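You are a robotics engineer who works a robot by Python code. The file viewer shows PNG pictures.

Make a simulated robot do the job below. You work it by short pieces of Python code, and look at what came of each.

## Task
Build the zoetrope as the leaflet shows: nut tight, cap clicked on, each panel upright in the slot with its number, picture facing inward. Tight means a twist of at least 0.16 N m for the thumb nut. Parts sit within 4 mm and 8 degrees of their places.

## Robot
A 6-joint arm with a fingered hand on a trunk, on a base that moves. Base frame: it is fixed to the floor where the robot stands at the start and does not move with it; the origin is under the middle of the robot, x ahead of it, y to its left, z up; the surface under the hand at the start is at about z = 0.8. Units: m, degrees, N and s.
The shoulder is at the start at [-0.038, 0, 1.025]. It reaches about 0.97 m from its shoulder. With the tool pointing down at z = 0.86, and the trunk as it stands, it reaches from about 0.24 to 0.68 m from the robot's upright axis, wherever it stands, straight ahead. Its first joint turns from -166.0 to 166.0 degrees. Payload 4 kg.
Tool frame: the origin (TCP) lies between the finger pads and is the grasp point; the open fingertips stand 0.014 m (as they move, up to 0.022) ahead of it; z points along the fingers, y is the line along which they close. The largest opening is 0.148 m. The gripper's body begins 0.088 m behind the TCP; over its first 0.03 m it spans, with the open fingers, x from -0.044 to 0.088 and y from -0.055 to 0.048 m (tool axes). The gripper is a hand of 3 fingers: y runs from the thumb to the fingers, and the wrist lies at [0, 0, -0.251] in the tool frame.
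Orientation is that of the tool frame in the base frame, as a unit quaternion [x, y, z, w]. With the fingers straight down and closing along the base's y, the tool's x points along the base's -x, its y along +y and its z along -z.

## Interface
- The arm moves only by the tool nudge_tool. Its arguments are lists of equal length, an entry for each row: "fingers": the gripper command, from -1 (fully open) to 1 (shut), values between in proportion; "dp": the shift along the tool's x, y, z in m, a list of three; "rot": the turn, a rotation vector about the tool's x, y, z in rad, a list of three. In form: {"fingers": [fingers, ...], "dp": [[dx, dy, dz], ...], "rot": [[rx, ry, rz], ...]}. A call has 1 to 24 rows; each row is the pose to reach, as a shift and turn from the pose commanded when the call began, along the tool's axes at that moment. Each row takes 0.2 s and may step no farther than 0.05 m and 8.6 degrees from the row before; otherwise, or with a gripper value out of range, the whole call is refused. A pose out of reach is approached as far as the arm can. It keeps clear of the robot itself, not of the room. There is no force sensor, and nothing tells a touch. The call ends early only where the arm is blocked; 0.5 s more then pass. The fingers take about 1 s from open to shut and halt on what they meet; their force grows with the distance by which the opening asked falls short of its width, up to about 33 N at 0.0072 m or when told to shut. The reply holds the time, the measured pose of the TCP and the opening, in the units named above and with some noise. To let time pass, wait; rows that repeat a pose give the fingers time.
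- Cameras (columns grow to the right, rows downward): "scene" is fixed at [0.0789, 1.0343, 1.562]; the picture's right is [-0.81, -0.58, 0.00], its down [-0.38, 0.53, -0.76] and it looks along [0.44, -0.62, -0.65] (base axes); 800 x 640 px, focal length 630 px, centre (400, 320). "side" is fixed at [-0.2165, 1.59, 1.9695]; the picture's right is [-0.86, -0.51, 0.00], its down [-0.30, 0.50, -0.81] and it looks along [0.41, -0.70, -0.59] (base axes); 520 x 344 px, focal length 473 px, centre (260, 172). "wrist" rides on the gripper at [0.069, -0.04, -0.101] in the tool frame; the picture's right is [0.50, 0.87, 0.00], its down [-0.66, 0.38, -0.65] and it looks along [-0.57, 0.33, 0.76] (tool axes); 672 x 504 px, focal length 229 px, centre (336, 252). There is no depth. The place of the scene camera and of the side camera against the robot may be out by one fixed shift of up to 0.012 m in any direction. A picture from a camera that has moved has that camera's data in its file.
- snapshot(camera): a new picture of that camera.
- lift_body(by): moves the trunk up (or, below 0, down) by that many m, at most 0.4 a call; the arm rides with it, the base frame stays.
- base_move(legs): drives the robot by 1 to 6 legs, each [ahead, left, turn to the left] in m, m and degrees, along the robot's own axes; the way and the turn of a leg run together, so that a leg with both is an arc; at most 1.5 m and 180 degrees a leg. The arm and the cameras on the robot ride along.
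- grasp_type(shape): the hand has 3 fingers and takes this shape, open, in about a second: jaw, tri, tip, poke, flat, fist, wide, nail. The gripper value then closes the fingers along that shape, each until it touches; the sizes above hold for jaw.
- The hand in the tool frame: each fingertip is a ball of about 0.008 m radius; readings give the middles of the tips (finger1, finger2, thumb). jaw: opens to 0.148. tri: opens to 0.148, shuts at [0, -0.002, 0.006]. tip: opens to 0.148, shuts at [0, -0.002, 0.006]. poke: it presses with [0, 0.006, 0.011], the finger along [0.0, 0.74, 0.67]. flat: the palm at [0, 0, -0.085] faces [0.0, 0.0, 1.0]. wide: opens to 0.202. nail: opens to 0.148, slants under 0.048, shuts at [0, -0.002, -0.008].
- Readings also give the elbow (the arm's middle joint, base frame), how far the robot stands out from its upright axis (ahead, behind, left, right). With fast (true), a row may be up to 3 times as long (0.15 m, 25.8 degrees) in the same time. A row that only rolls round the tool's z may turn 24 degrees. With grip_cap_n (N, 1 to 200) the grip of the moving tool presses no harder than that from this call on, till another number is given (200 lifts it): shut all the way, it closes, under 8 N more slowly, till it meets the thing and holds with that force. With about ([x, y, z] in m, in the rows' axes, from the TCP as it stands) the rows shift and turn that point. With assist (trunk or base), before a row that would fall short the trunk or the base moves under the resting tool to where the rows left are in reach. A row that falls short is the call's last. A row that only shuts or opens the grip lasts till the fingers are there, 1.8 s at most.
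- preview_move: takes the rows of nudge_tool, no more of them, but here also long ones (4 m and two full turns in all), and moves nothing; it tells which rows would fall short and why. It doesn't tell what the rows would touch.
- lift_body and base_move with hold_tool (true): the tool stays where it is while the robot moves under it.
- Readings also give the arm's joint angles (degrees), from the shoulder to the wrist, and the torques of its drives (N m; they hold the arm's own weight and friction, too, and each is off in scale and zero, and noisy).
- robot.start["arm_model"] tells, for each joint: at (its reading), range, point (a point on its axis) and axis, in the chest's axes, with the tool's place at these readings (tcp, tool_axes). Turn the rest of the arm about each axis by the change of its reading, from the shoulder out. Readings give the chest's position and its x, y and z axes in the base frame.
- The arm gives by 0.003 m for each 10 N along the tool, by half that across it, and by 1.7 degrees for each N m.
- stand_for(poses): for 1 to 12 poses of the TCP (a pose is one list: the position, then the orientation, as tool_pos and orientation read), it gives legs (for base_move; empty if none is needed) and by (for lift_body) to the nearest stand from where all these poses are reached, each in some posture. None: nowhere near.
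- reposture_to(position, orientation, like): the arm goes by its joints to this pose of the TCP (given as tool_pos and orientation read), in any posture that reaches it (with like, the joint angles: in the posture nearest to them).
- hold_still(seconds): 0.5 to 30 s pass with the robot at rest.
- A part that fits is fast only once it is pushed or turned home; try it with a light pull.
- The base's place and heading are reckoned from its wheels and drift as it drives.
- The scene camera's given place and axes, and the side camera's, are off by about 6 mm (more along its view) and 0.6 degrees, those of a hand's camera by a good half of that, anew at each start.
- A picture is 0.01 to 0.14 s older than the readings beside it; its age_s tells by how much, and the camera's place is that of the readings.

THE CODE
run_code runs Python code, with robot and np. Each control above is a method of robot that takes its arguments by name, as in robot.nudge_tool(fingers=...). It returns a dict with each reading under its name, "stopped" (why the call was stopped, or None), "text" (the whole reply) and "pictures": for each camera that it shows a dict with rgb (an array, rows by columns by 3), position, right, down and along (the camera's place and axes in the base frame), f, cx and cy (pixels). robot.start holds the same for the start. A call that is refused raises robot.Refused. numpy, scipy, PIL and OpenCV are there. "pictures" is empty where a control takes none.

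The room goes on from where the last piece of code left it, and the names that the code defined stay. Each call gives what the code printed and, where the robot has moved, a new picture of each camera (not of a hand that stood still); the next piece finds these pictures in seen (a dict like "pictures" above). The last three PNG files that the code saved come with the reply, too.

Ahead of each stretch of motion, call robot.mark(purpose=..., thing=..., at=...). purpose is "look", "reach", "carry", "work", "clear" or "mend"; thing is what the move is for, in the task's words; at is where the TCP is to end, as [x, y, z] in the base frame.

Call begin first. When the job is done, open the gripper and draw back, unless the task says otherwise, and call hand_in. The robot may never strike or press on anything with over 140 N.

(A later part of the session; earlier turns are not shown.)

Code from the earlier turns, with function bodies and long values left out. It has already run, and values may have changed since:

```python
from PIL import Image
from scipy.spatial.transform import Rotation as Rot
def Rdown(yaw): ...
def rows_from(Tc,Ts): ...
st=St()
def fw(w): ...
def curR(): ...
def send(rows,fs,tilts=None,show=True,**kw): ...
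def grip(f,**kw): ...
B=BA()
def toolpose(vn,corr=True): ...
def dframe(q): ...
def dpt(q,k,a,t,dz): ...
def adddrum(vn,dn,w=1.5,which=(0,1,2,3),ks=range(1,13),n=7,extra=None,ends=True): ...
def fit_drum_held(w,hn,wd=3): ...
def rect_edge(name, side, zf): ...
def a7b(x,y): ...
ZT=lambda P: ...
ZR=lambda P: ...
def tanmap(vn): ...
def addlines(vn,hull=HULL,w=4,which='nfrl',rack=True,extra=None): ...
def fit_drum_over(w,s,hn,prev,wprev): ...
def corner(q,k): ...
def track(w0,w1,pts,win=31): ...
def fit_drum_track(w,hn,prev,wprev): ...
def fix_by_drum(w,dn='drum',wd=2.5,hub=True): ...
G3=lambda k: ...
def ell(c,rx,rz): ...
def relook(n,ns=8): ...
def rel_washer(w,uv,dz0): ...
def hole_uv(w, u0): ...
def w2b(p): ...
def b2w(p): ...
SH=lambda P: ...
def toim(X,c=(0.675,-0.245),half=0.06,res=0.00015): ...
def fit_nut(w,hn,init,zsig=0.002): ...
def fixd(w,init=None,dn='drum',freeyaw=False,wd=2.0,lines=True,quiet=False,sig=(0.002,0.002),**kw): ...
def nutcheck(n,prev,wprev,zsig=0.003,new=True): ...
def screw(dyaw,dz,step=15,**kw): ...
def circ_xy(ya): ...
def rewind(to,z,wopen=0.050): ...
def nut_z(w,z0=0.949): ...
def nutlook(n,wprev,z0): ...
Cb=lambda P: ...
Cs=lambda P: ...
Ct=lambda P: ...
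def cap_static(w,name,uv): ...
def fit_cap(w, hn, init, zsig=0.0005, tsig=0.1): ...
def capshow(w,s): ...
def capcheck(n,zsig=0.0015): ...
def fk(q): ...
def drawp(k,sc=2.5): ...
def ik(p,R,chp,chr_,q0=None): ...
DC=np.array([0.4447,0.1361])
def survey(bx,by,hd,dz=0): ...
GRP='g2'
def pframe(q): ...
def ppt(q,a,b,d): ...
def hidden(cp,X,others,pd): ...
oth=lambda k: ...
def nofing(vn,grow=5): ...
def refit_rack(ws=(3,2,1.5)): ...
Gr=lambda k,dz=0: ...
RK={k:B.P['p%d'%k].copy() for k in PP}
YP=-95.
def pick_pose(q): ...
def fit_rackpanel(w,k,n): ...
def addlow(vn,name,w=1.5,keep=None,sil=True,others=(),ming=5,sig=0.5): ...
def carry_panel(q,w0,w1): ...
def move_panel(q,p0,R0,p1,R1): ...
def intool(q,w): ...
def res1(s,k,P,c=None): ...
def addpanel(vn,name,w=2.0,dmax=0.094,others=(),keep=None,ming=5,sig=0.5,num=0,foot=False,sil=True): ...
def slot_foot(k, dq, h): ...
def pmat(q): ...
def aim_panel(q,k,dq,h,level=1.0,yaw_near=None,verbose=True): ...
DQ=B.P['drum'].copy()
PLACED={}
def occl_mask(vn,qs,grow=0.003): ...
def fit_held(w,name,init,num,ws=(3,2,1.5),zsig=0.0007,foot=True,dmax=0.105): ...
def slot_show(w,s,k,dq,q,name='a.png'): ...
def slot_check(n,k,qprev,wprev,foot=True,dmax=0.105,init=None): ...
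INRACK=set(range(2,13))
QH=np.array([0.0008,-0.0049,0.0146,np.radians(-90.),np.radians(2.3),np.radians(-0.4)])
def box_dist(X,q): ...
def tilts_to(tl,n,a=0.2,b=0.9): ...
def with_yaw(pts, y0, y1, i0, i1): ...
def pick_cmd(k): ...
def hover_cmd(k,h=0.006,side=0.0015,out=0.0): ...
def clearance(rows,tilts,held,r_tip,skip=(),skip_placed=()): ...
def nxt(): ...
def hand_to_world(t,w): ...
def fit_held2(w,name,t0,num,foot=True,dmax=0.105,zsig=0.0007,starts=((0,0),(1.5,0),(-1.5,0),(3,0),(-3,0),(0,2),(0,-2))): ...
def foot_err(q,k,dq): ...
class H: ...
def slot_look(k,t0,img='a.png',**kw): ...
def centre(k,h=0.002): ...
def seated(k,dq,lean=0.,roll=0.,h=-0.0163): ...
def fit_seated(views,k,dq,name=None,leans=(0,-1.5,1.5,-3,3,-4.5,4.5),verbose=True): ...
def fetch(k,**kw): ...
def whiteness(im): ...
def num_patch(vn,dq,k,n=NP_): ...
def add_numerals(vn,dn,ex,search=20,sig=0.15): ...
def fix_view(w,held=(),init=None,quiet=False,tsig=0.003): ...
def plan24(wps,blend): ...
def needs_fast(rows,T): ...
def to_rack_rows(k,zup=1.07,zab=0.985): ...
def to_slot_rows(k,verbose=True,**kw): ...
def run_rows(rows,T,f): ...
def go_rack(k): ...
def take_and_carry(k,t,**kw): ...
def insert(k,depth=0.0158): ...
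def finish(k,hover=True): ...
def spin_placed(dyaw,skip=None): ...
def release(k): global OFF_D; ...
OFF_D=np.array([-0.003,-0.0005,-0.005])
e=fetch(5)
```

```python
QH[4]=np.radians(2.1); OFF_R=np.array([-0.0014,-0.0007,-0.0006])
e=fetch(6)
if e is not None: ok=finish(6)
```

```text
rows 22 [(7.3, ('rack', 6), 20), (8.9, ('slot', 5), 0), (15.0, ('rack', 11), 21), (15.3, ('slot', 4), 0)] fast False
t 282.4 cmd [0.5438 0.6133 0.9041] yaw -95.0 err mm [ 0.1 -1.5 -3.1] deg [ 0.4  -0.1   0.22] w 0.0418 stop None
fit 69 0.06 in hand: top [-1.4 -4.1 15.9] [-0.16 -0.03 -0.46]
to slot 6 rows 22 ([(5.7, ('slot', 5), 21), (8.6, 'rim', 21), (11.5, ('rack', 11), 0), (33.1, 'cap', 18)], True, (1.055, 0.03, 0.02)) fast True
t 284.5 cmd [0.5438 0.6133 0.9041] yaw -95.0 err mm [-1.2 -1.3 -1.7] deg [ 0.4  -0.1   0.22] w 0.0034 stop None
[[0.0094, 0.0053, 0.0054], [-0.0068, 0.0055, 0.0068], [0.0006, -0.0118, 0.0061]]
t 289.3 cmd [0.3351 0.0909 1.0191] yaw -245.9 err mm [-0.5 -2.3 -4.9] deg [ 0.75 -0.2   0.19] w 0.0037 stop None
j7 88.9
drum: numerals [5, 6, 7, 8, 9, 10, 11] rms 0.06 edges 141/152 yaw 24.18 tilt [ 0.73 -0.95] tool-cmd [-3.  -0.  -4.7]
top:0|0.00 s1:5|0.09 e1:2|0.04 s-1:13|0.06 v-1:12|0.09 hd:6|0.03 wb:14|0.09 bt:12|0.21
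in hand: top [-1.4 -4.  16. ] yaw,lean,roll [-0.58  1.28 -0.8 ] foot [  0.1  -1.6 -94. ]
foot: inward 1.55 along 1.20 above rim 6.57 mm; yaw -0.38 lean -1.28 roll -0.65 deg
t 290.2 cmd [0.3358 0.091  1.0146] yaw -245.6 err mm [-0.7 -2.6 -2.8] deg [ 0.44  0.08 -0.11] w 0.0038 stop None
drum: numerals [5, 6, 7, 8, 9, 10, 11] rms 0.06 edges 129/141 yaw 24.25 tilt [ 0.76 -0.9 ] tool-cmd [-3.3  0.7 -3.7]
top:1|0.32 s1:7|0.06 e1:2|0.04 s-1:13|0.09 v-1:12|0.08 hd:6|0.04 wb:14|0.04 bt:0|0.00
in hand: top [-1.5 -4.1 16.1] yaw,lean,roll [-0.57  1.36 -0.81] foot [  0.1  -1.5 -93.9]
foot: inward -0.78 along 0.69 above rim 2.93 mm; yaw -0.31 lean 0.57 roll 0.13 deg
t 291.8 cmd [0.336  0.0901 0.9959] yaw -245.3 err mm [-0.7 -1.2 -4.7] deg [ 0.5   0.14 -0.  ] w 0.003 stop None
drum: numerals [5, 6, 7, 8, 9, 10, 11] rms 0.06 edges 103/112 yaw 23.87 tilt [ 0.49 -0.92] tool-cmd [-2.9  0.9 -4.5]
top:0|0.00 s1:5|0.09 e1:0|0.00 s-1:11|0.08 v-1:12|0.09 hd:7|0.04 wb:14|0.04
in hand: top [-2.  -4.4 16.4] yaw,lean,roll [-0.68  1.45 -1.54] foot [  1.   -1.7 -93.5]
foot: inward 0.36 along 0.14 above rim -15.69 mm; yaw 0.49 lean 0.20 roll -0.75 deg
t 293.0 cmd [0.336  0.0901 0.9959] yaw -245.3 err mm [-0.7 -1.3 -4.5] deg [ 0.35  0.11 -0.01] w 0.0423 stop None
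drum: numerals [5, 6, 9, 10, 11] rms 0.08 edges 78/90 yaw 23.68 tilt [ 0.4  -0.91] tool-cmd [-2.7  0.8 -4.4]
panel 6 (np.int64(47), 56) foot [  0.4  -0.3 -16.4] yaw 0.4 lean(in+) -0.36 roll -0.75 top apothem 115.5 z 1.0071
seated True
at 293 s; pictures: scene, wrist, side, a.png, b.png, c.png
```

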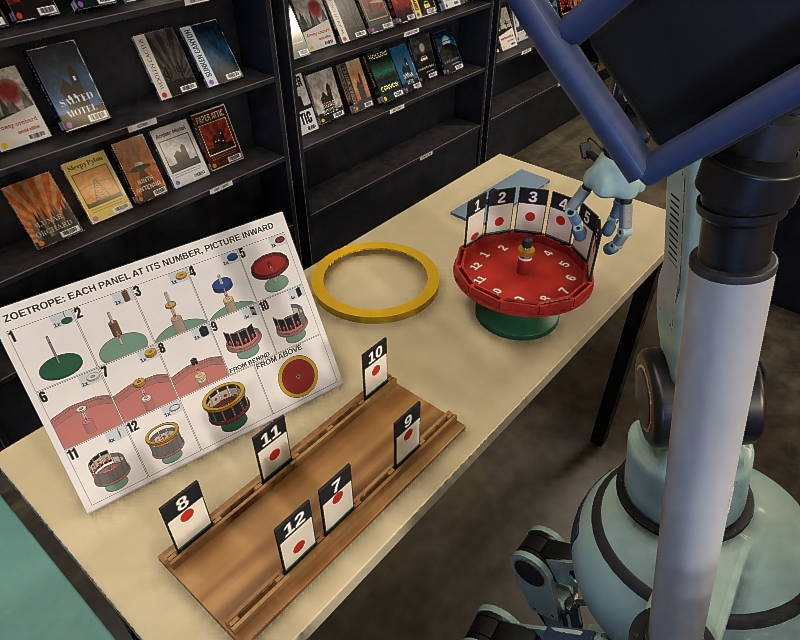

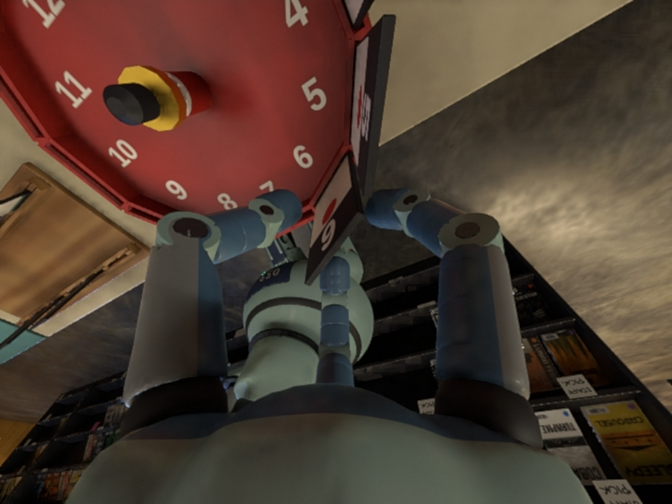

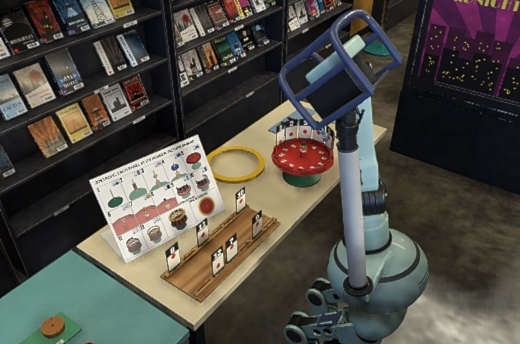

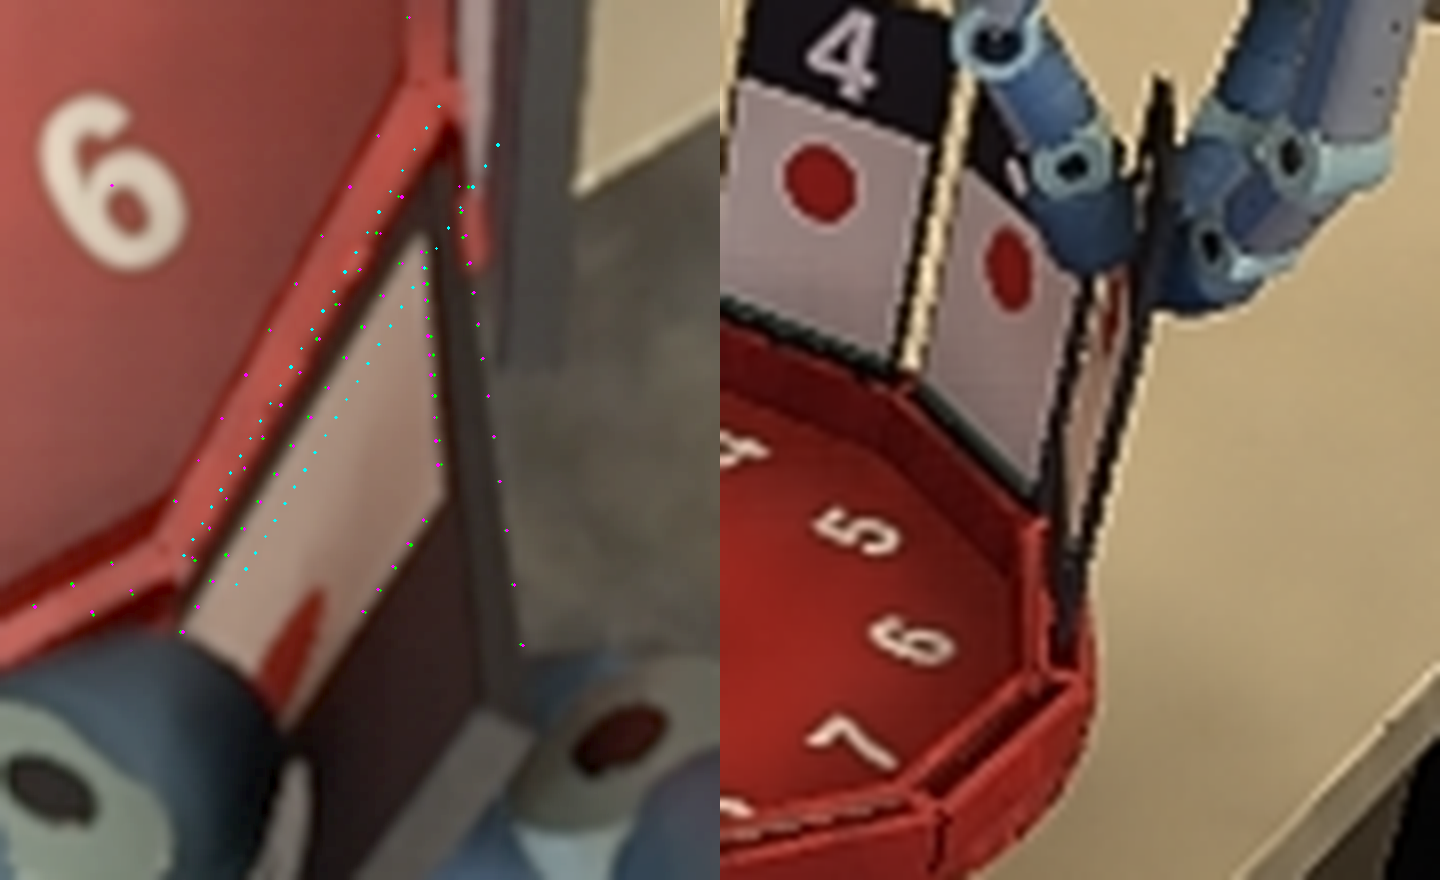

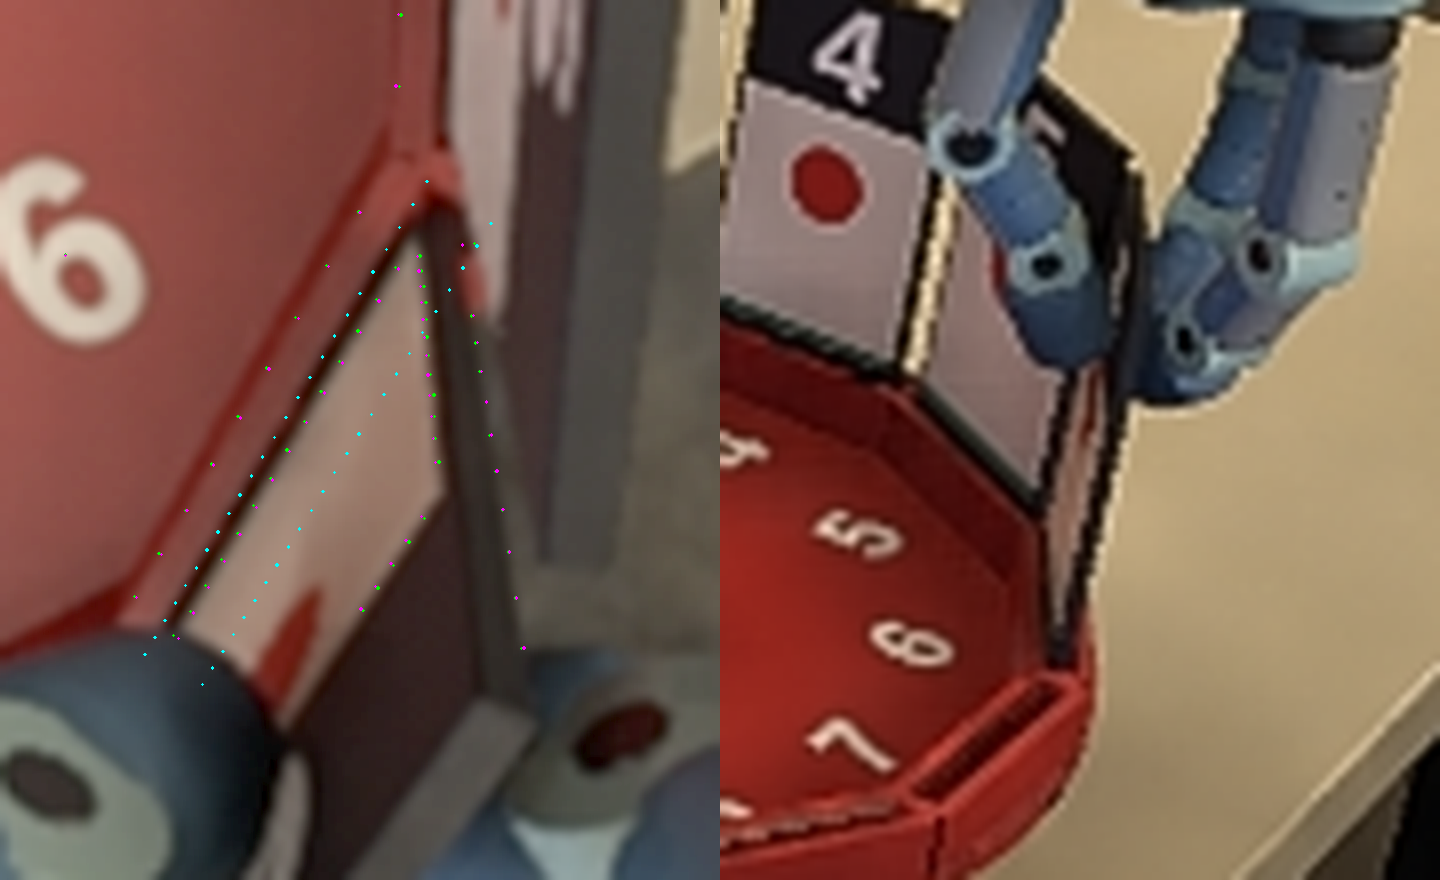

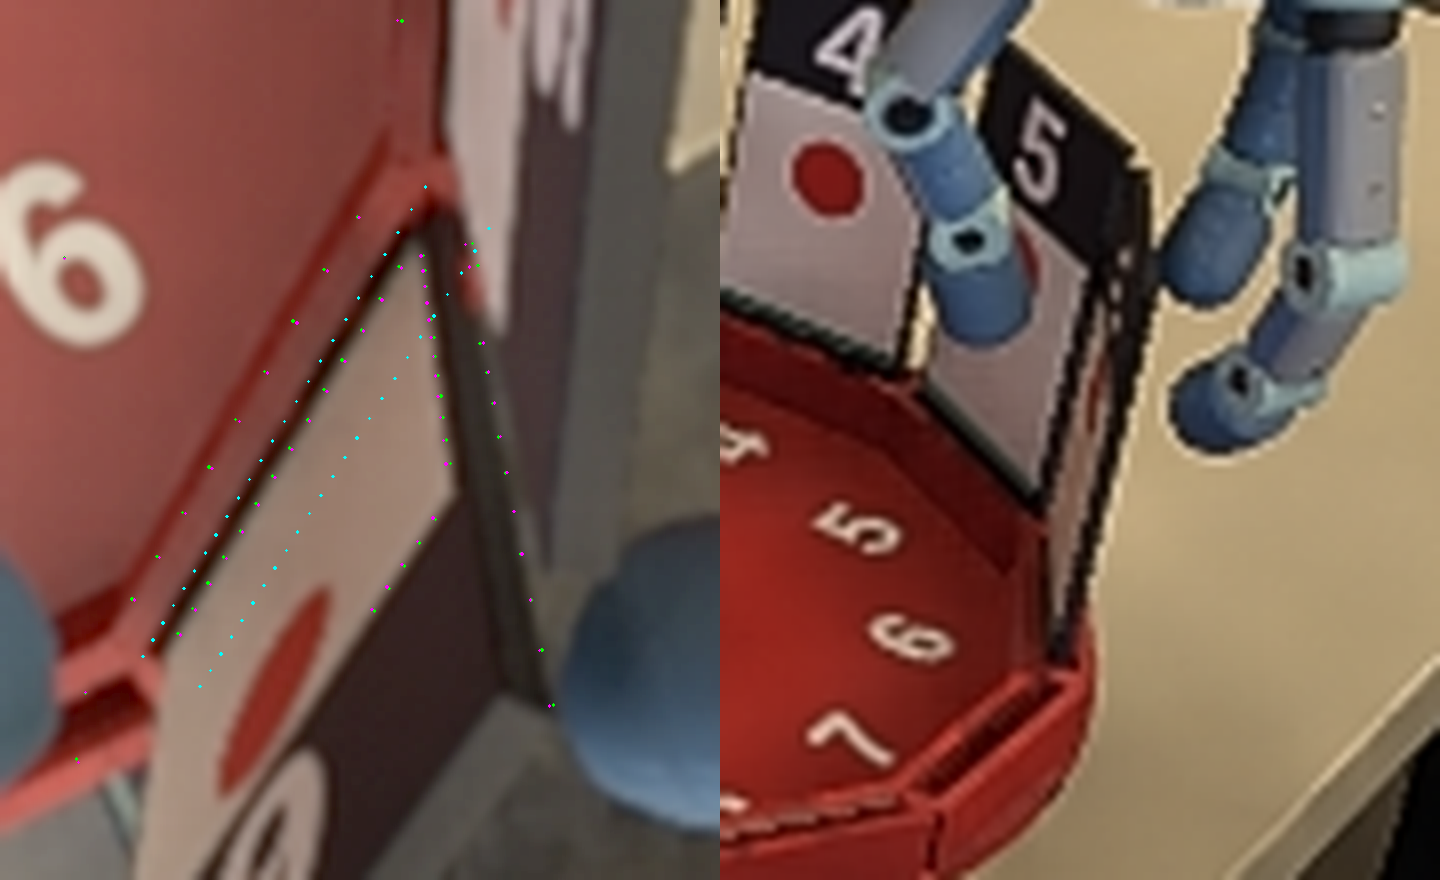

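```python
import inspect
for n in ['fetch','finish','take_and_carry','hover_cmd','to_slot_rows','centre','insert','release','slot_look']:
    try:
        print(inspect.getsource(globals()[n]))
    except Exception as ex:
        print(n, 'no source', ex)
print(INRACK, PLACED, OFF_D, DQ)
```

```text
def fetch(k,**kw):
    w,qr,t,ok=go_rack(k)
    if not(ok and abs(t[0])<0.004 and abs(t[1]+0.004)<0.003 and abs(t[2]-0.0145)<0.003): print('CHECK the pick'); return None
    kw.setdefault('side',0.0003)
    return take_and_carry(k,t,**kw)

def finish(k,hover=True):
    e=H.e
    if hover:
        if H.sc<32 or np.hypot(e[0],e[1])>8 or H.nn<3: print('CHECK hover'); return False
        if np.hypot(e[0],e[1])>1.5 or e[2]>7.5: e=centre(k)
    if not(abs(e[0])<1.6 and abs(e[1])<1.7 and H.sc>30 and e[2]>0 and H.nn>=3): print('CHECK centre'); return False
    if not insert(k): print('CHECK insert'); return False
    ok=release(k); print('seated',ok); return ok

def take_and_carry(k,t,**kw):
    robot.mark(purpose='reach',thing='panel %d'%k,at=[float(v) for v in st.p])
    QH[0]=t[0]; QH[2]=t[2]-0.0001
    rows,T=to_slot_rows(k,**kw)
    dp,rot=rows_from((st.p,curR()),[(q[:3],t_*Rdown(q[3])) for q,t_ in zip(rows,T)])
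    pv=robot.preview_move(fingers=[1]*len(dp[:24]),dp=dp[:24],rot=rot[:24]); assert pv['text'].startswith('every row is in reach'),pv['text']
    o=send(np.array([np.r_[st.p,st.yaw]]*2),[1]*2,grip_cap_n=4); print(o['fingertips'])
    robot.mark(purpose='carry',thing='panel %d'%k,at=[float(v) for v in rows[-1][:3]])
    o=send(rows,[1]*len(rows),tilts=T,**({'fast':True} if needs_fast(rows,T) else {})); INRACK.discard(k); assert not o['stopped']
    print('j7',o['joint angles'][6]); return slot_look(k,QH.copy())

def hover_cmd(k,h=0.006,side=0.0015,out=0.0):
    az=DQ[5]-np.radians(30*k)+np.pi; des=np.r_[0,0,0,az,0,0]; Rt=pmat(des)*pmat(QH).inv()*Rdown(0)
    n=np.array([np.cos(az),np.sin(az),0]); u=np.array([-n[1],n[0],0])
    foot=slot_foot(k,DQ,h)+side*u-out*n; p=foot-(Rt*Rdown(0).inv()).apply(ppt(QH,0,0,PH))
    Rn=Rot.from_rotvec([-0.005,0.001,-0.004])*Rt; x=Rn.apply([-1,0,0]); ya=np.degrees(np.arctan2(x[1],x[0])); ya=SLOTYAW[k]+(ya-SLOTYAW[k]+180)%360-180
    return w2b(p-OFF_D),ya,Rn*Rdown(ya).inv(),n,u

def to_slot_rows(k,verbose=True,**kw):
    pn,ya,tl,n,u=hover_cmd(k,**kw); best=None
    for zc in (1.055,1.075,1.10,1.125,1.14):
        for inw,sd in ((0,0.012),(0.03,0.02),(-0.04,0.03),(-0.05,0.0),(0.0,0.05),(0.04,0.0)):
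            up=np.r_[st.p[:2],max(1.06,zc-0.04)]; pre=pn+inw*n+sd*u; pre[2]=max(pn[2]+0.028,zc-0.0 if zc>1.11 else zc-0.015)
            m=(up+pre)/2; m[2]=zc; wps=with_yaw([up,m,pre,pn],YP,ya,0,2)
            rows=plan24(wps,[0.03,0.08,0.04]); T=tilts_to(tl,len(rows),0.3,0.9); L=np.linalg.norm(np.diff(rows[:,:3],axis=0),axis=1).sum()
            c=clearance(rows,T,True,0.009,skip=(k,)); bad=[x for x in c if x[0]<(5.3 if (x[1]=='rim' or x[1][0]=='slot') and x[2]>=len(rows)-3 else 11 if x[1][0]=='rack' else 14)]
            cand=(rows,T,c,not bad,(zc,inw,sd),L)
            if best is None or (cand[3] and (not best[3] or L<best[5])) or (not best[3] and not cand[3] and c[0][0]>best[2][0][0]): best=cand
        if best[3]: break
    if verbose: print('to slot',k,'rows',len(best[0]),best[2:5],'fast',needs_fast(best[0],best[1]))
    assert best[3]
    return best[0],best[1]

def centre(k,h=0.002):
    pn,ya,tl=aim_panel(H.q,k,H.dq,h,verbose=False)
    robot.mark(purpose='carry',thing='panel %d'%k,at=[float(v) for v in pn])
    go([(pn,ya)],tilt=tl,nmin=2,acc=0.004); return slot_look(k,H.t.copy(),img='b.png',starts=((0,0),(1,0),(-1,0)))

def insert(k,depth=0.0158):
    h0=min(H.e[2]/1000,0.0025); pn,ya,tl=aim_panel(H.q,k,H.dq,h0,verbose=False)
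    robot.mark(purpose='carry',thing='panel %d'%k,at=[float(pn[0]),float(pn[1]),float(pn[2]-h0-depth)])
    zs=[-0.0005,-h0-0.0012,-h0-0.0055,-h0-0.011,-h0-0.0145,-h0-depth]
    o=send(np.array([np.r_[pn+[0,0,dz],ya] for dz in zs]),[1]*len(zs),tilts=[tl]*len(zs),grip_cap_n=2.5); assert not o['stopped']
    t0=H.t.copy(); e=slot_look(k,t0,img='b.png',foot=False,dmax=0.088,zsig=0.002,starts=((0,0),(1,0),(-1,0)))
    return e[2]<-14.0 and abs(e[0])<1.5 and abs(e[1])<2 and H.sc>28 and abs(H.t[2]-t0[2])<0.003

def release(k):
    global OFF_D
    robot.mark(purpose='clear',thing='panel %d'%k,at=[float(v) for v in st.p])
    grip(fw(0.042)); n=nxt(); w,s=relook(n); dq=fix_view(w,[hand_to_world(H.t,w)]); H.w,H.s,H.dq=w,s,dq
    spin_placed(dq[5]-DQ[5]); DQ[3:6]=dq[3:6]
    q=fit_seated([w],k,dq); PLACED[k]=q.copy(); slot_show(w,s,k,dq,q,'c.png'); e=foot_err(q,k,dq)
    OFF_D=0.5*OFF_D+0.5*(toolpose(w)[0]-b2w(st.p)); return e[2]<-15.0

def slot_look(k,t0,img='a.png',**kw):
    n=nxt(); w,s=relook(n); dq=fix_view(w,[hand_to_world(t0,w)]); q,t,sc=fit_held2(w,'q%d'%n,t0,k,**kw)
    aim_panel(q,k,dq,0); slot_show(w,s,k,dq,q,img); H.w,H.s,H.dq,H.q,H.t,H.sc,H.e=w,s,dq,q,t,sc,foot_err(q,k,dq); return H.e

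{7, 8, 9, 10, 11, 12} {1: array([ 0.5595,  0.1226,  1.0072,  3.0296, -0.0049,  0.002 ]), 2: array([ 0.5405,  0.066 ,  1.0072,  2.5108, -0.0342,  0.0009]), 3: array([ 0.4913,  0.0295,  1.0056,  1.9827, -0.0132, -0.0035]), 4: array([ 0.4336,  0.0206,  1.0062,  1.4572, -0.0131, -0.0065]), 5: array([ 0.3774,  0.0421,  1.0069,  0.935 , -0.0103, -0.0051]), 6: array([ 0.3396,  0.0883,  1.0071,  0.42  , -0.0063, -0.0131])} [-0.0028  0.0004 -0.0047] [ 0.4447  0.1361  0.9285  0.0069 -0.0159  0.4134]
at 293 s; pictures: none, as the robot has not moved
```

```python
e=fetch(7)
print(e)
if e is not None: ok=finish(7); print(ok)
```

```text
rows 24 [(7.1, ('slot', 6), 0), (7.5, ('rack', 7), 23), (12.4, ('slot', 5), 0), (15.0, ('rack', 12), 23)] fast False
Traceback (most recent call last):
  File "code153", line 1, in <module>
    e=fetch(7)
  File "code142", line 14, in fetch
    w,qr,t,ok=go_rack(k)
              ~~~~~~~^^^
  File "code147", line 41, in go_rack
    run_rows(rows,T,st.f)
    ~~~~~~~~^^^^^^^^^^^^^
  File "code147", line 35, in run_rows
    pv=robot.preview_move(fingers=[f]*len(dp[:24]),dp=dp[:24],rot=rot[:24]); assert pv['text'].startswith('every row is in reach'),pv['text']
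                                                                                    ~~~~~~~~~~~~~~~~~~~~~^^^^^^^^^^^^^^^^^^^^^^^^^
AssertionError: would fall short: row 6, 7, 8, 9, 10, 11, 12, 13, 14, 15, 16, 17, 18, 19, 20, 21, 22, 23, 24 (row 6: the arm would meet the robot's body; short by 0.006 m and 1.0 degrees; another posture of the arm reaches the last pose; with assist the robot looks for a place from which the rows are in reach)
fingertips at the last pose, as now bent (base frame): [[0.44, 0.717, 0.899], [0.437, 0.667, 0.898], [0.395, 0.696, 0.898]]
at 293 s; pictures: scene, wrist, side
```

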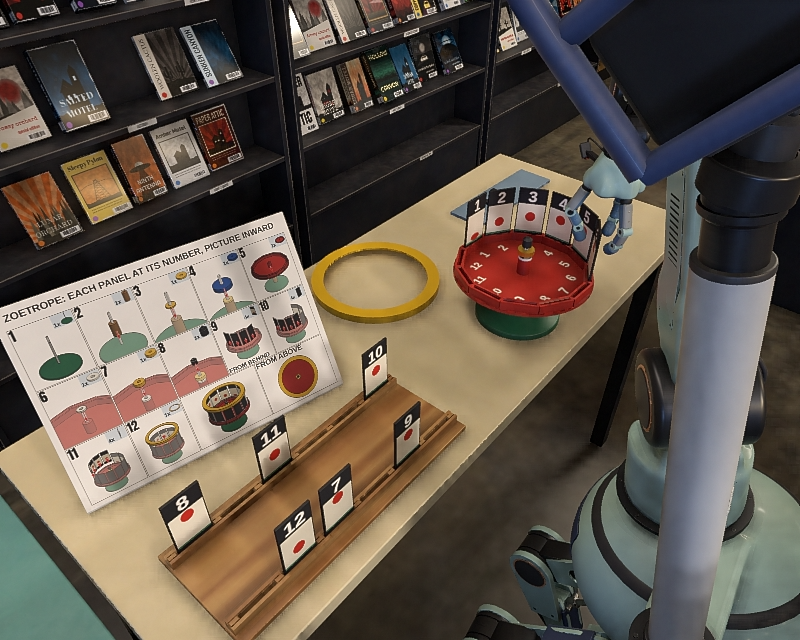

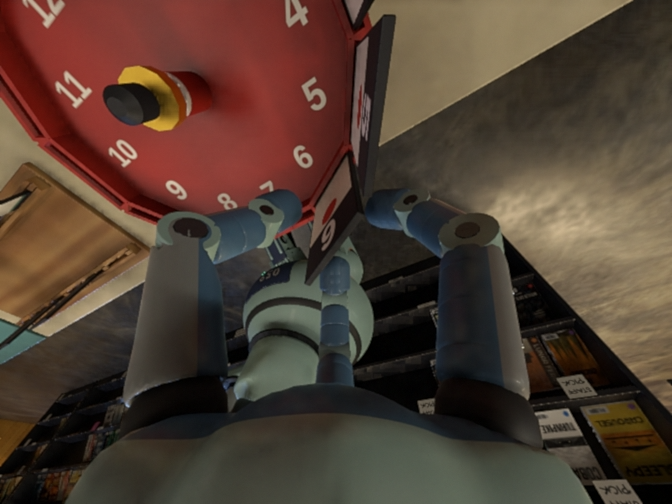

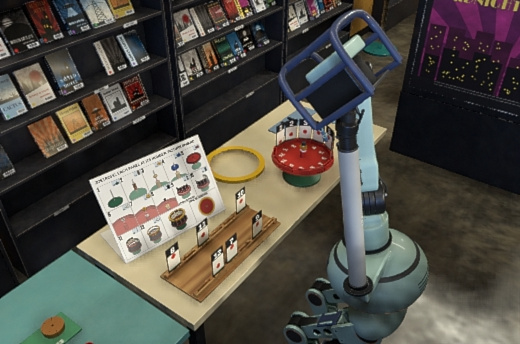

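```python
def pv_rows(rows,T,f=1):
    dp,rot=rows_from((st.p,curR()),[(q[:3],t*Rdown(q[3])) for q,t in zip(rows,T)])
    return robot.preview_move(fingers=[f]*len(dp[:24]),dp=dp[:24],rot=rot[:24])['text']
rows,T=to_rack_rows(7); print(np.round(rows,3))
def to_rack_rows(k,zup=1.07,zab=0.985,bow=0.0,zmid=None):
    tg=pick_cmd(k); ya=np.radians(st.yaw); yv=np.array([-np.sin(ya),np.cos(ya)])
    ty=intool(PLACED[k-1],H.w)[1]; sh=np.clip(ty+0.006,0,0.004)*yv
    up0=np.r_[st.p[:2]+sh,st.p[2]+0.012]; up=np.r_[st.p[:2]+sh,zup]; ab=np.r_[tg[:2],zab]; d=ab[:2]-up[:2]; f=0.05
    while f<0.8 and np.linalg.norm(up[:2]+f*d-DC)<0.19: f+=0.05
    mid=np.r_[up[:2]+f*d+[bow,0],zup-0.01 if zmid is None else zmid]
    rows=plan24(with_yaw([up0,up,mid,ab,tg],st.yaw,YP,1,3),[0.004,0.022,0.06+bow/2,0.022]); return rows,tilts_to(Rot.identity(),len(rows),0.2,0.7)
for zup in (1.07,1.05):
  for bow in (0,0.04,0.08,0.12):
    rows,T=to_rack_rows(7,zup=zup,bow=bow); print(zup,bow,len(rows),needs_fast(rows,T),clearance(rows,T,False,0.029)[:3],pv_rows(rows,T,st.f)[:230])
```

```text
[[   0.334    0.089    1.008 -245.251]
 [   0.334    0.089    1.034 -245.251]
 [   0.335    0.099    1.067 -242.756]
 [   0.34     0.133    1.068 -234.394]
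 [   0.345    0.167    1.067 -226.031]
 [   0.351    0.201    1.065 -217.669]
 [   0.356    0.235    1.064 -209.306]
 [   0.361    0.269    1.063 -200.944]
 [   0.366    0.303    1.06  -192.581]
 [   0.371    0.337    1.057 -184.219]
 [   0.376    0.371    1.052 -175.856]
 [   0.381    0.404    1.045 -167.494]
 [   0.386    0.438    1.038 -159.131]
 [   0.392    0.471    1.031 -150.769]
 [   0.397    0.505    1.024 -142.406]
 [   0.402    0.538    1.017 -134.044]
 [   0.407    0.571    1.01  -125.681]
 [   0.412    0.605    1.003 -117.318]
 [   0.417    0.638    0.997 -108.956]
 [   0.422    0.672    0.99  -100.593]
 [   0.425    0.694    0.965  -95.022]
 [   0.425    0.694    0.935  -95.   ]
 [   0.425    0.694    0.914  -95.   ]
 [   0.425    0.694    0.904  -95.   ]]
1.07 0 24 False [(7.1, ('slot', 6), 0), (7.5, ('rack', 7), 23), (12.4, ('slot', 5), 0)] would fall short: row 6, 7, 8, 9, 10, 11, 12, 13, 14, 15, 16, 17, 18, 19, 20, 21, 22, 23, 24 (row 6: the arm would meet the robot's body; short by 0.006 m and 1.0 degrees; another posture of the arm reaches the last pose; with ass
1.07 0.04 24 False [(7.1, ('slot', 6), 0), (7.7, ('rack', 7), 23), (12.4, ('slot', 5), 0)] every row is in reach
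fingertips at the last pose, as now bent (base frame): [[0.44, 0.717, 0.899], [0.437, 0.667, 0.898], [0.395, 0.696, 0.898]]
1.07 0.08 24 False [(7.1, ('slot', 6), 0), (7.8, ('rack', 7), 22), (12.4, ('slot', 5), 0)] every row is in reach
fingertips at the last pose, as now bent (base frame): [[0.44, 0.717, 0.899], [0.437, 0.667, 0.898], [0.395, 0.696, 0.898]]
1.07 0.12 24 False [(7.1, ('slot', 6), 0), (7.8, ('rack', 7), 22), (12.4, ('slot', 5), 0)] every row is in reach
fingertips at the last pose, as now bent (base frame): [[0.44, 0.717, 0.899], [0.437, 0.667, 0.898], [0.395, 0.696, 0.898]]
1.05 0 24 False [(7.1, ('slot', 6), 0), (7.5, ('rack', 7), 23), (12.4, ('slot', 5), 0)] every row is in reach
fingertips at the last pose, as now bent (base frame): [[0.44, 0.717, 0.899], [0.437, 0.667, 0.898], [0.395, 0.696, 0.898]]
1.05 0.04 24 False [(7.1, ('slot', 6), 0), (7.7, ('rack', 7), 23), (12.4, ('slot', 5), 0)] every row is in reach
fingertips at the last pose, as now bent (base frame): [[0.44, 0.717, 0.899], [0.437, 0.667, 0.898], [0.395, 0.696, 0.898]]
1.05 0.08 24 False [(7.1, ('slot', 6), 0), (7.8, ('rack', 7), 22), (12.4, ('slot', 5), 0)] every row is in reach
fingertips at the last pose, as now bent (base frame): [[0.44, 0.717, 0.899], [0.437, 0.667, 0.898], [0.395, 0.696, 0.898]]
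1.05 0.12 24 False [(7.1, ('slot', 6), 0), (7.8, ('rack', 7), 22), (12.4, ('slot', 5), 0)] every row is in reach
fingertips at the last pose, as now bent (base frame): [[0.44, 0.717, 0.899], [0.437, 0.667, 0.898], [0.395, 0.696, 0.898]]
at 293 s; pictures: scene, wrist, side
```

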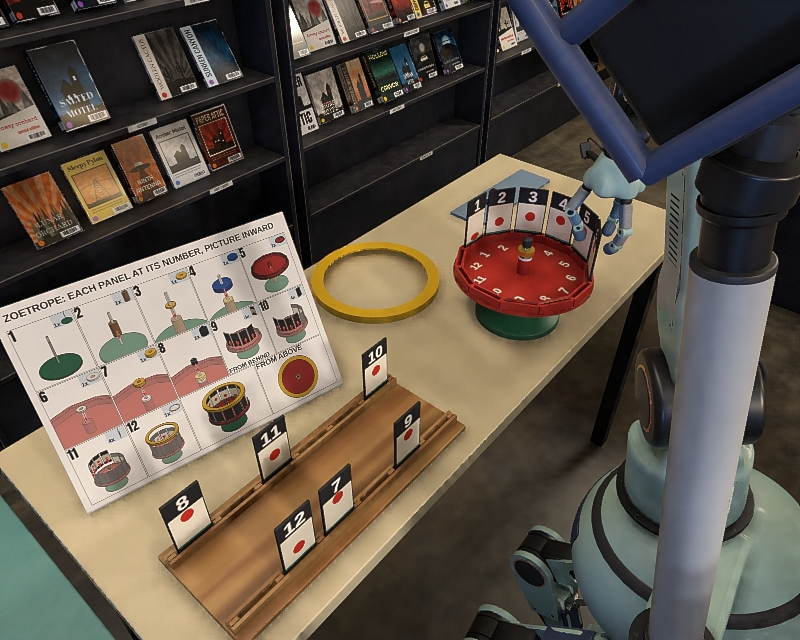

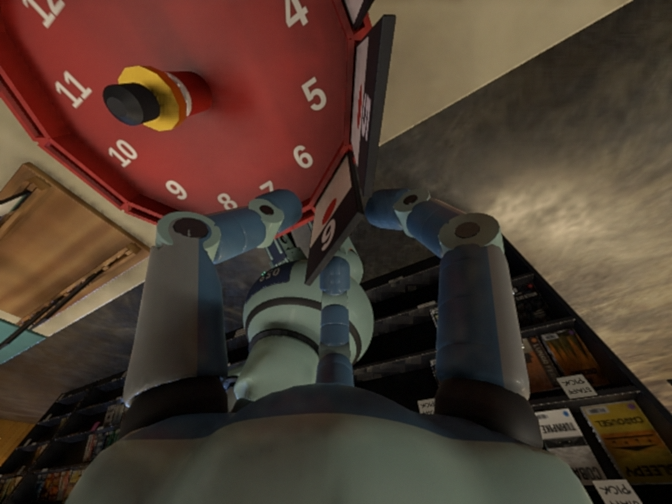

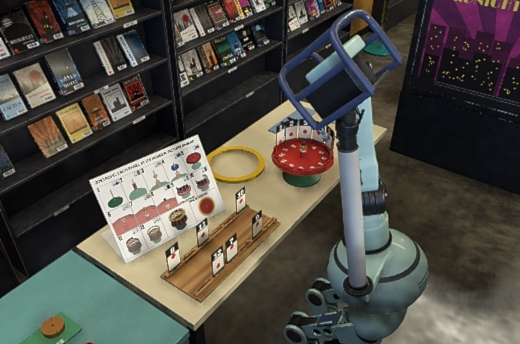

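```python
def go_rack(k):
    for zup,bow in ((1.065,0.06),(1.065,0.0),(1.055,0.09),(1.07,0.12)) if k<=8 else ((1.065,0.0),(1.065,0.05),(1.055,0.09),(1.07,-0.04)):
        rows,T=to_rack_rows(k,zup=zup,bow=bow); c=clearance(rows,T,False,0.029)
        if c[0][0]>4.0 and len(rows)<=24 and pv_rows(rows,T,st.f).startswith('every row'): break
    else: raise AssertionError('no way '+str(c))
    print('rows',len(rows),c,'fast',needs_fast(rows,T),zup,bow)
    robot.mark(purpose='reach',thing='panel %d'%k,at=[float(v) for v in rows[-1][:3]])
    run_rows(rows,T,st.f)
    n=nxt(); w,s=relook(n); name='q%d'%n; B.add(name,RK[k],[0.004,0.004,0.002,0.02,0.02,0.01]); kf=nofing(w)
    for ww in (4,2.5,1.5):
        kk=addpanel(w,name,w=ww,others=[RK[j] for j in INRACK if j!=k],keep=kf,num=k); B.solve([name],kk,it=4)
    r=np.concatenate([B.res1(x,B.P) for x in kk]); t=intool(B.P[name],w)
    print('fit',len(r),round(float(np.median(abs(r))),2),'in hand: top',np.round(t[:3]*1000,1),np.round(np.degrees(t[3:])+[90,0,0],2))
    Image.fromarray(B.draw(w,np.array((270,130,410,310)),3)).save('p.png')
    H.pick=t
    return w,B.P[name],t,len(r)>45 and np.median(abs(r))<0.2
def to_slot_rows(k,verbose=True,**kw):
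    pn,ya,tl,n,u=hover_cmd(k,**kw); cands=[]
    for zc in (1.055,1.075,1.10,1.125,1.14):
        for inw,sd in ((0,0.012),(0.03,0.02),(-0.04,0.03),(-0.05,0.0),(0.0,0.05),(0.04,0.0)):
          for bow in (0,0.06):
            up=np.r_[st.p[:2],max(1.06,zc-0.04)]; pre=pn+inw*n+sd*u; pre[2]=max(pn[2]+0.028,zc-0.0 if zc>1.11 else zc-0.015)
            m=(up+pre)/2+[bow,0,0]; m[2]=zc; wps=with_yaw([up,m,pre,pn],YP,ya,0,2)
            rows=plan24(wps,[0.03,0.08+bow,0.04]); T=tilts_to(tl,len(rows),0.3,0.9); L=np.linalg.norm(np.diff(rows[:,:3],axis=0),axis=1).sum()
            c=clearance(rows,T,True,0.009,skip=(k,)); bad=[x for x in c if x[0]<(5.3 if (x[1]=='rim' or x[1][0]=='slot') and x[2]>=len(rows)-3 else 11 if x[1][0]=='rack' else 14)]
            if not bad and len(rows)<=24: cands.append((L,rows,T,c,(zc,inw,sd,bow)))
            else: last=c
        cands.sort(key=lambda x:x[0])
        for L,rows,T,c,par in cands:
            if pv_rows(rows,T).startswith('every row'):
                if verbose: print('to slot',k,'rows',len(rows),c,par,'fast',needs_fast(rows,T))
                return rows,T
        cands=[]
    raise AssertionError('no way '+str(last))
e=fetch(7)
print(e)
if e is not None: ok=finish(7); print(ok)
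```

```text
rows 24 [(7.1, ('slot', 6), 0), (7.8, ('rack', 7), 23), (12.4, ('slot', 5), 0), (15.0, ('rack', 12), 23)] fast False 1.065 0.06
t 298.4 cmd [0.4253 0.6941 0.9041] yaw -95.0 err mm [-3.7  0.3  0.7] deg [ 0.23 -0.25 -0.11] w 0.0427 stop None
fit 67 0.05 in hand: top [-0.1 -2.1 13.7] [-0.11 -0.29 -0.24]
Traceback (most recent call last):
  File "code156", line 35, in <module>
    e=fetch(7)
  File "code142", line 17, in fetch
    return take_and_carry(k,t,**kw)
  File "code147", line 52, in take_and_carry
    rows,T=to_slot_rows(k,**kw)
           ~~~~~~~~~~~~^^^^^^^^
  File "code156", line 34, in to_slot_rows
    raise AssertionError('no way '+str(last))
AssertionError: no way [(4.1, ('slot', 6), 21), (8.9, 'rim', 21), (11.4, ('rack', 12), 0), (57.0, ('slot', 5), 18)]
at 298 s; pictures: scene, wrist, side, p.png
```

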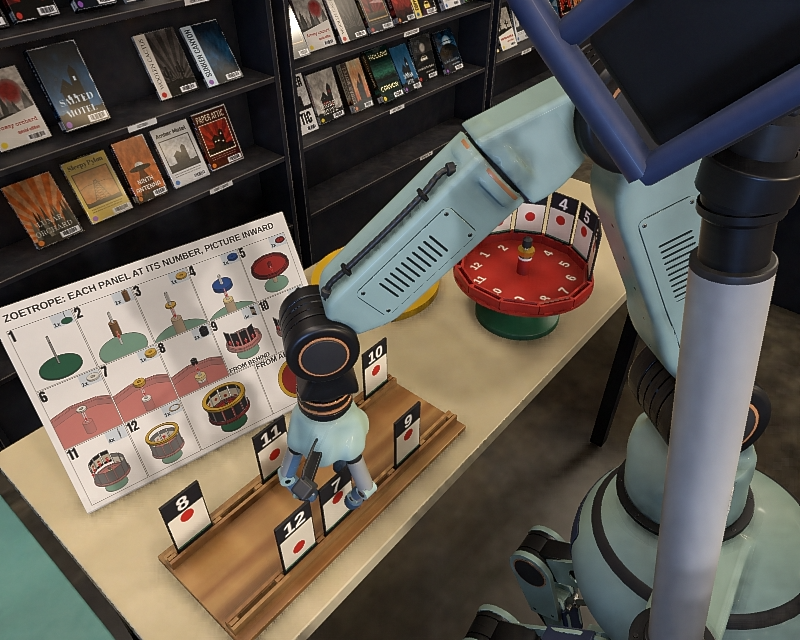

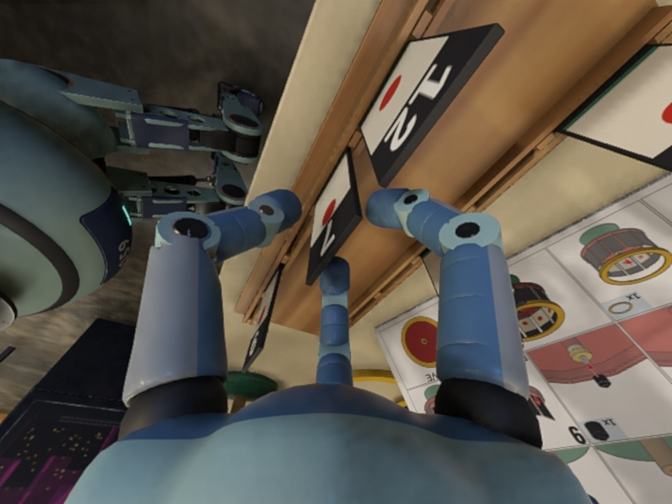

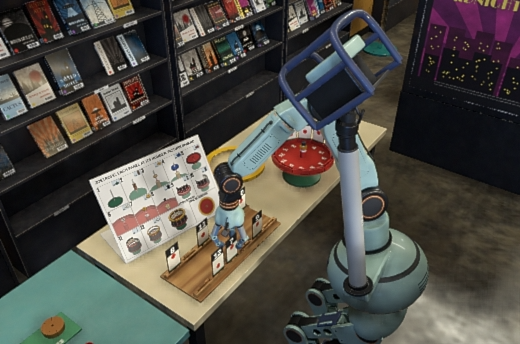

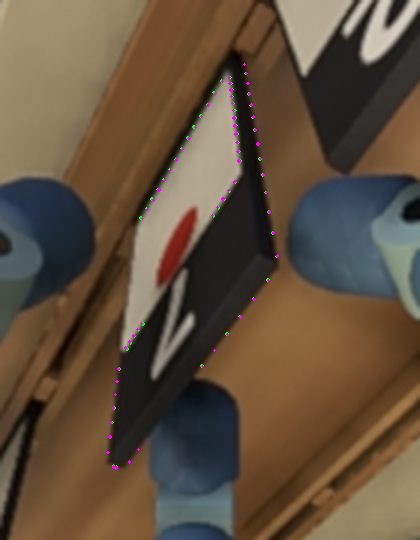

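```python
print(OFF_R,OFF_D)
e=take_and_carry(7,H.pick,side=0.002)
print(e)
ok=finish(7); print(ok)
```

```text
[-0.0014 -0.0007 -0.0006] [-0.0028  0.0004 -0.0047]
Traceback (most recent call last):
  File "code157", line 2, in <module>
    e=take_and_carry(7,H.pick,side=0.002)
  File "code147", line 52, in take_and_carry
    rows,T=to_slot_rows(k,**kw)
           ~~~~~~~~~~~~^^^^^^^^
  File "code156", line 34, in to_slot_rows
    raise AssertionError('no way '+str(last))
                                       ^^^^
UnboundLocalError: cannot access local variable 'last' where it is not associated with a value
at 298 s; pictures: scene, wrist, side
```

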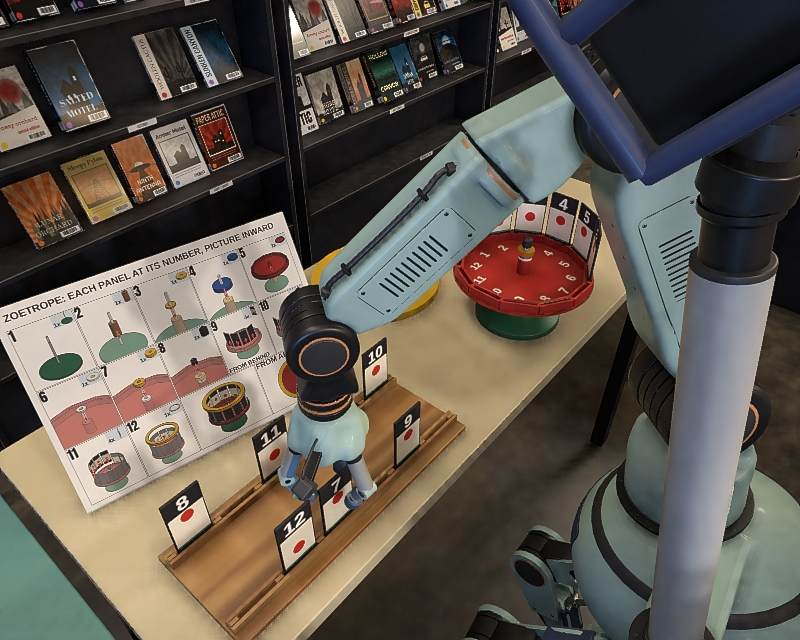

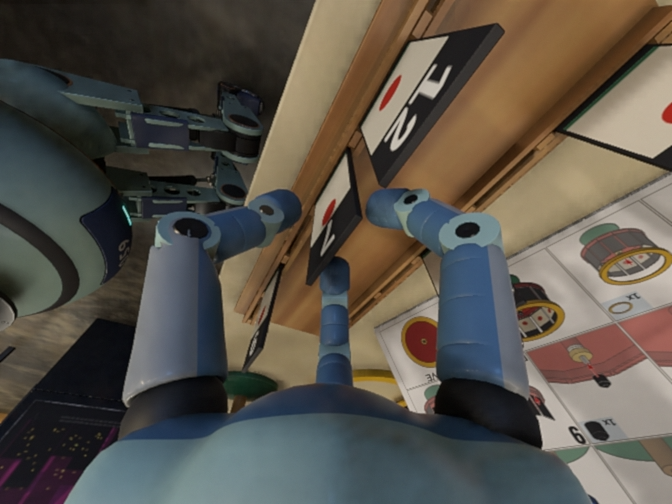

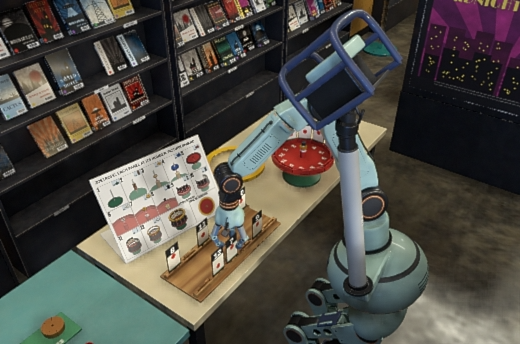

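```python
pn,ya,tl,n,u=hover_cmd(7,side=0.002); print(pn,ya,n,u)
def cand_rows(k,zc,inw,sd,bow,**kw):
    pn,ya,tl,n,u=hover_cmd(k,**kw)
    up=np.r_[st.p[:2],max(1.06,zc-0.04)]; pre=pn+inw*n+sd*u; pre[2]=max(pn[2]+0.028,zc-0.0 if zc>1.11 else zc-0.015)
    m=(up+pre)/2+[bow,0,0]; m[2]=zc; wps=with_yaw([up,m,pre,pn],YP,ya,0,2)
    rows=plan24(wps,[0.03,0.08+bow,0.04]); T=tilts_to(tl,len(rows),0.3,0.9); return rows,T
for par in ((1.055,0,0.012,0),(1.055,0.04,0,0.06),(1.055,0.03,0.02,0.1)):
    rows,T=cand_rows(7,*par,side=0.002); print(par,len(rows),pv_rows(rows,T)); print(np.round(rows[-8:],3))
print(robot.stand_for(poses=[list(pn)+list((tl*Rdown(ya)).as_quat())]))
```

```text
[0.3262 0.1532 1.0214] -276.54461445105625 [ 0.9939 -0.11    0.    ] [0.11   0.9939 0.    ]
(1.055, 0, 0.012, 0) 22 would fall short: row 18, 19, 20, 21, 22 (row 18: the arm would meet the robot's body; short by 0.032 m and 11.0 degrees; another posture of the arm reaches the last pose; with assist the robot looks for a place from which the rows are in reach)
fingertips at the last pose, as now bent (base frame): [[0.309, 0.128, 1.012], [0.314, 0.178, 1.011], [0.355, 0.148, 1.013]]
[[   0.357    0.323    1.053 -222.446]
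 [   0.351    0.289    1.052 -233.866]
 [   0.344    0.256    1.051 -245.285]
 [   0.338    0.223    1.051 -256.705]
 [   0.333    0.195    1.05  -266.156]
 [   0.329    0.173    1.046 -273.244]
 [   0.327    0.158    1.032 -276.545]
 [   0.326    0.153    1.021 -276.545]]
(1.055, 0.04, 0, 0.06) 23 would fall short: row 21, 22, 23 (row 21: joint 6 at its end (1 is at the shoulder); short by 0.005 m and 56.0 degrees; another posture of the arm reaches the last pose; with assist the robot looks for a place from which the rows are in reach)
fingertips at the last pose, as now bent (base frame): [[0.309, 0.128, 1.012], [0.314, 0.178, 1.011], [0.355, 0.148, 1.013]]
[[   0.413    0.293    1.052 -227.337]
 [   0.403    0.261    1.052 -238.313]
 [   0.392    0.229    1.051 -249.29 ]
 [   0.382    0.197    1.05  -260.266]
 [   0.372    0.17     1.049 -269.349]
 [   0.354    0.152    1.041 -275.943]
 [   0.336    0.152    1.028 -276.545]
 [   0.326    0.153    1.021 -276.545]]
(1.055, 0.03, 0.02, 0.1) 23 would fall short: row 21, 22, 23 (row 21: joint 6 at its end (1 is at the shoulder); short by 0.006 m and 56.0 degrees; another posture of the arm reaches the last pose; with assist the robot looks for a place from which the rows are in reach)
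fingertips at the last pose, as now bent (base frame): [[0.309, 0.128, 1.012], [0.314, 0.178, 1.011], [0.355, 0.148, 1.013]]
[[   0.428    0.306    1.052 -227.278]
 [   0.412    0.276    1.052 -238.251]
 [   0.397    0.245    1.051 -249.224]
 [   0.381    0.215    1.05  -260.197]
 [   0.367    0.189    1.049 -269.278]
 [   0.35     0.167    1.041 -275.764]
 [   0.334    0.157    1.028 -276.545]
 [   0.326    0.153    1.021 -276.545]]
{'stopped': None, 'text': 'legs: []\nby: 0.0', 'legs': [], 'by': 0.0, 'pictures': {}}
at 298 s; pictures: scene, wrist, side
```

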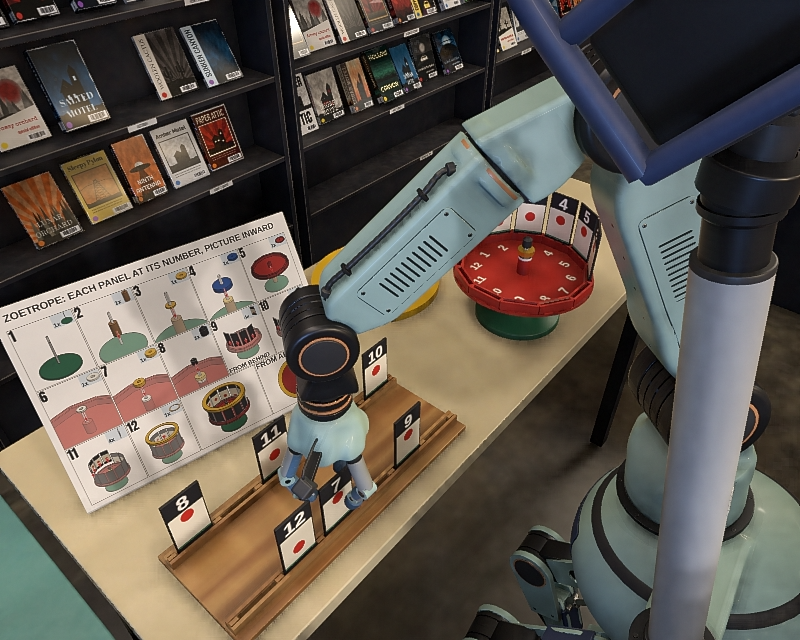

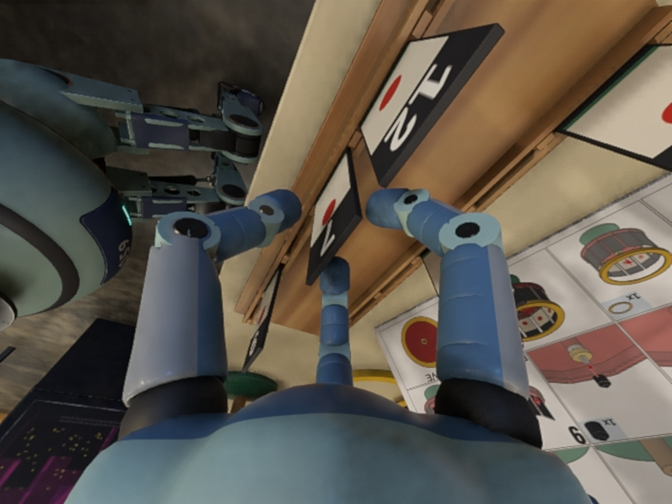

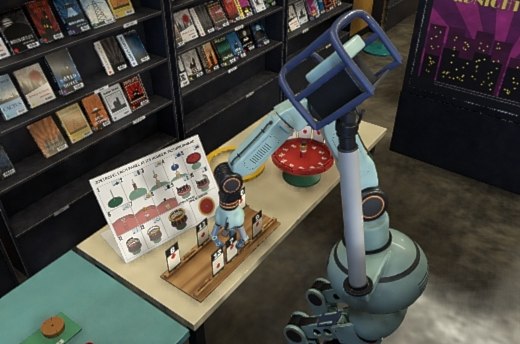

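```python
o=robot.snapshot(camera='wrist'); print(o['text'])
print(GRP, RK)
```

```text
taken
g2 {8: array([0.5584, 0.8206, 0.918 , 3.0552, 0.    , 0.    ]), 3: array([0.5523, 0.7508, 0.918 , 3.0552, 0.    , 0.    ]), 11: array([0.5463, 0.681 , 0.918 , 3.0552, 0.    , 0.    ]), 6: array([0.5402, 0.6112, 0.918 , 3.0552, 0.    , 0.    ]), 1: array([0.5342, 0.5414, 0.918 , 3.0552, 0.    , 0.    ]), 10: array([0.5282, 0.4716, 0.918 , 3.0552, 0.    , 0.    ]), 4: array([0.4337, 0.8313, 0.918 , 3.0552, 0.    , 0.    ]), 12: array([0.4277, 0.7615, 0.918 , 3.0552, 0.    , 0.    ]), 7: array([0.4216, 0.6917, 0.918 , 3.0552, 0.    , 0.    ]), 2: array([0.4155, 0.6219, 0.918 , 3.0552, 0.    , 0.    ]), 9: array([0.4095, 0.5521, 0.918 , 3.0552, 0.    , 0.    ]), 5: array([0.4034, 0.4823, 0.918 , 3.0552, 0.    , 0.    ])}
at 298 s; pictures: none, as the robot has not moved
```

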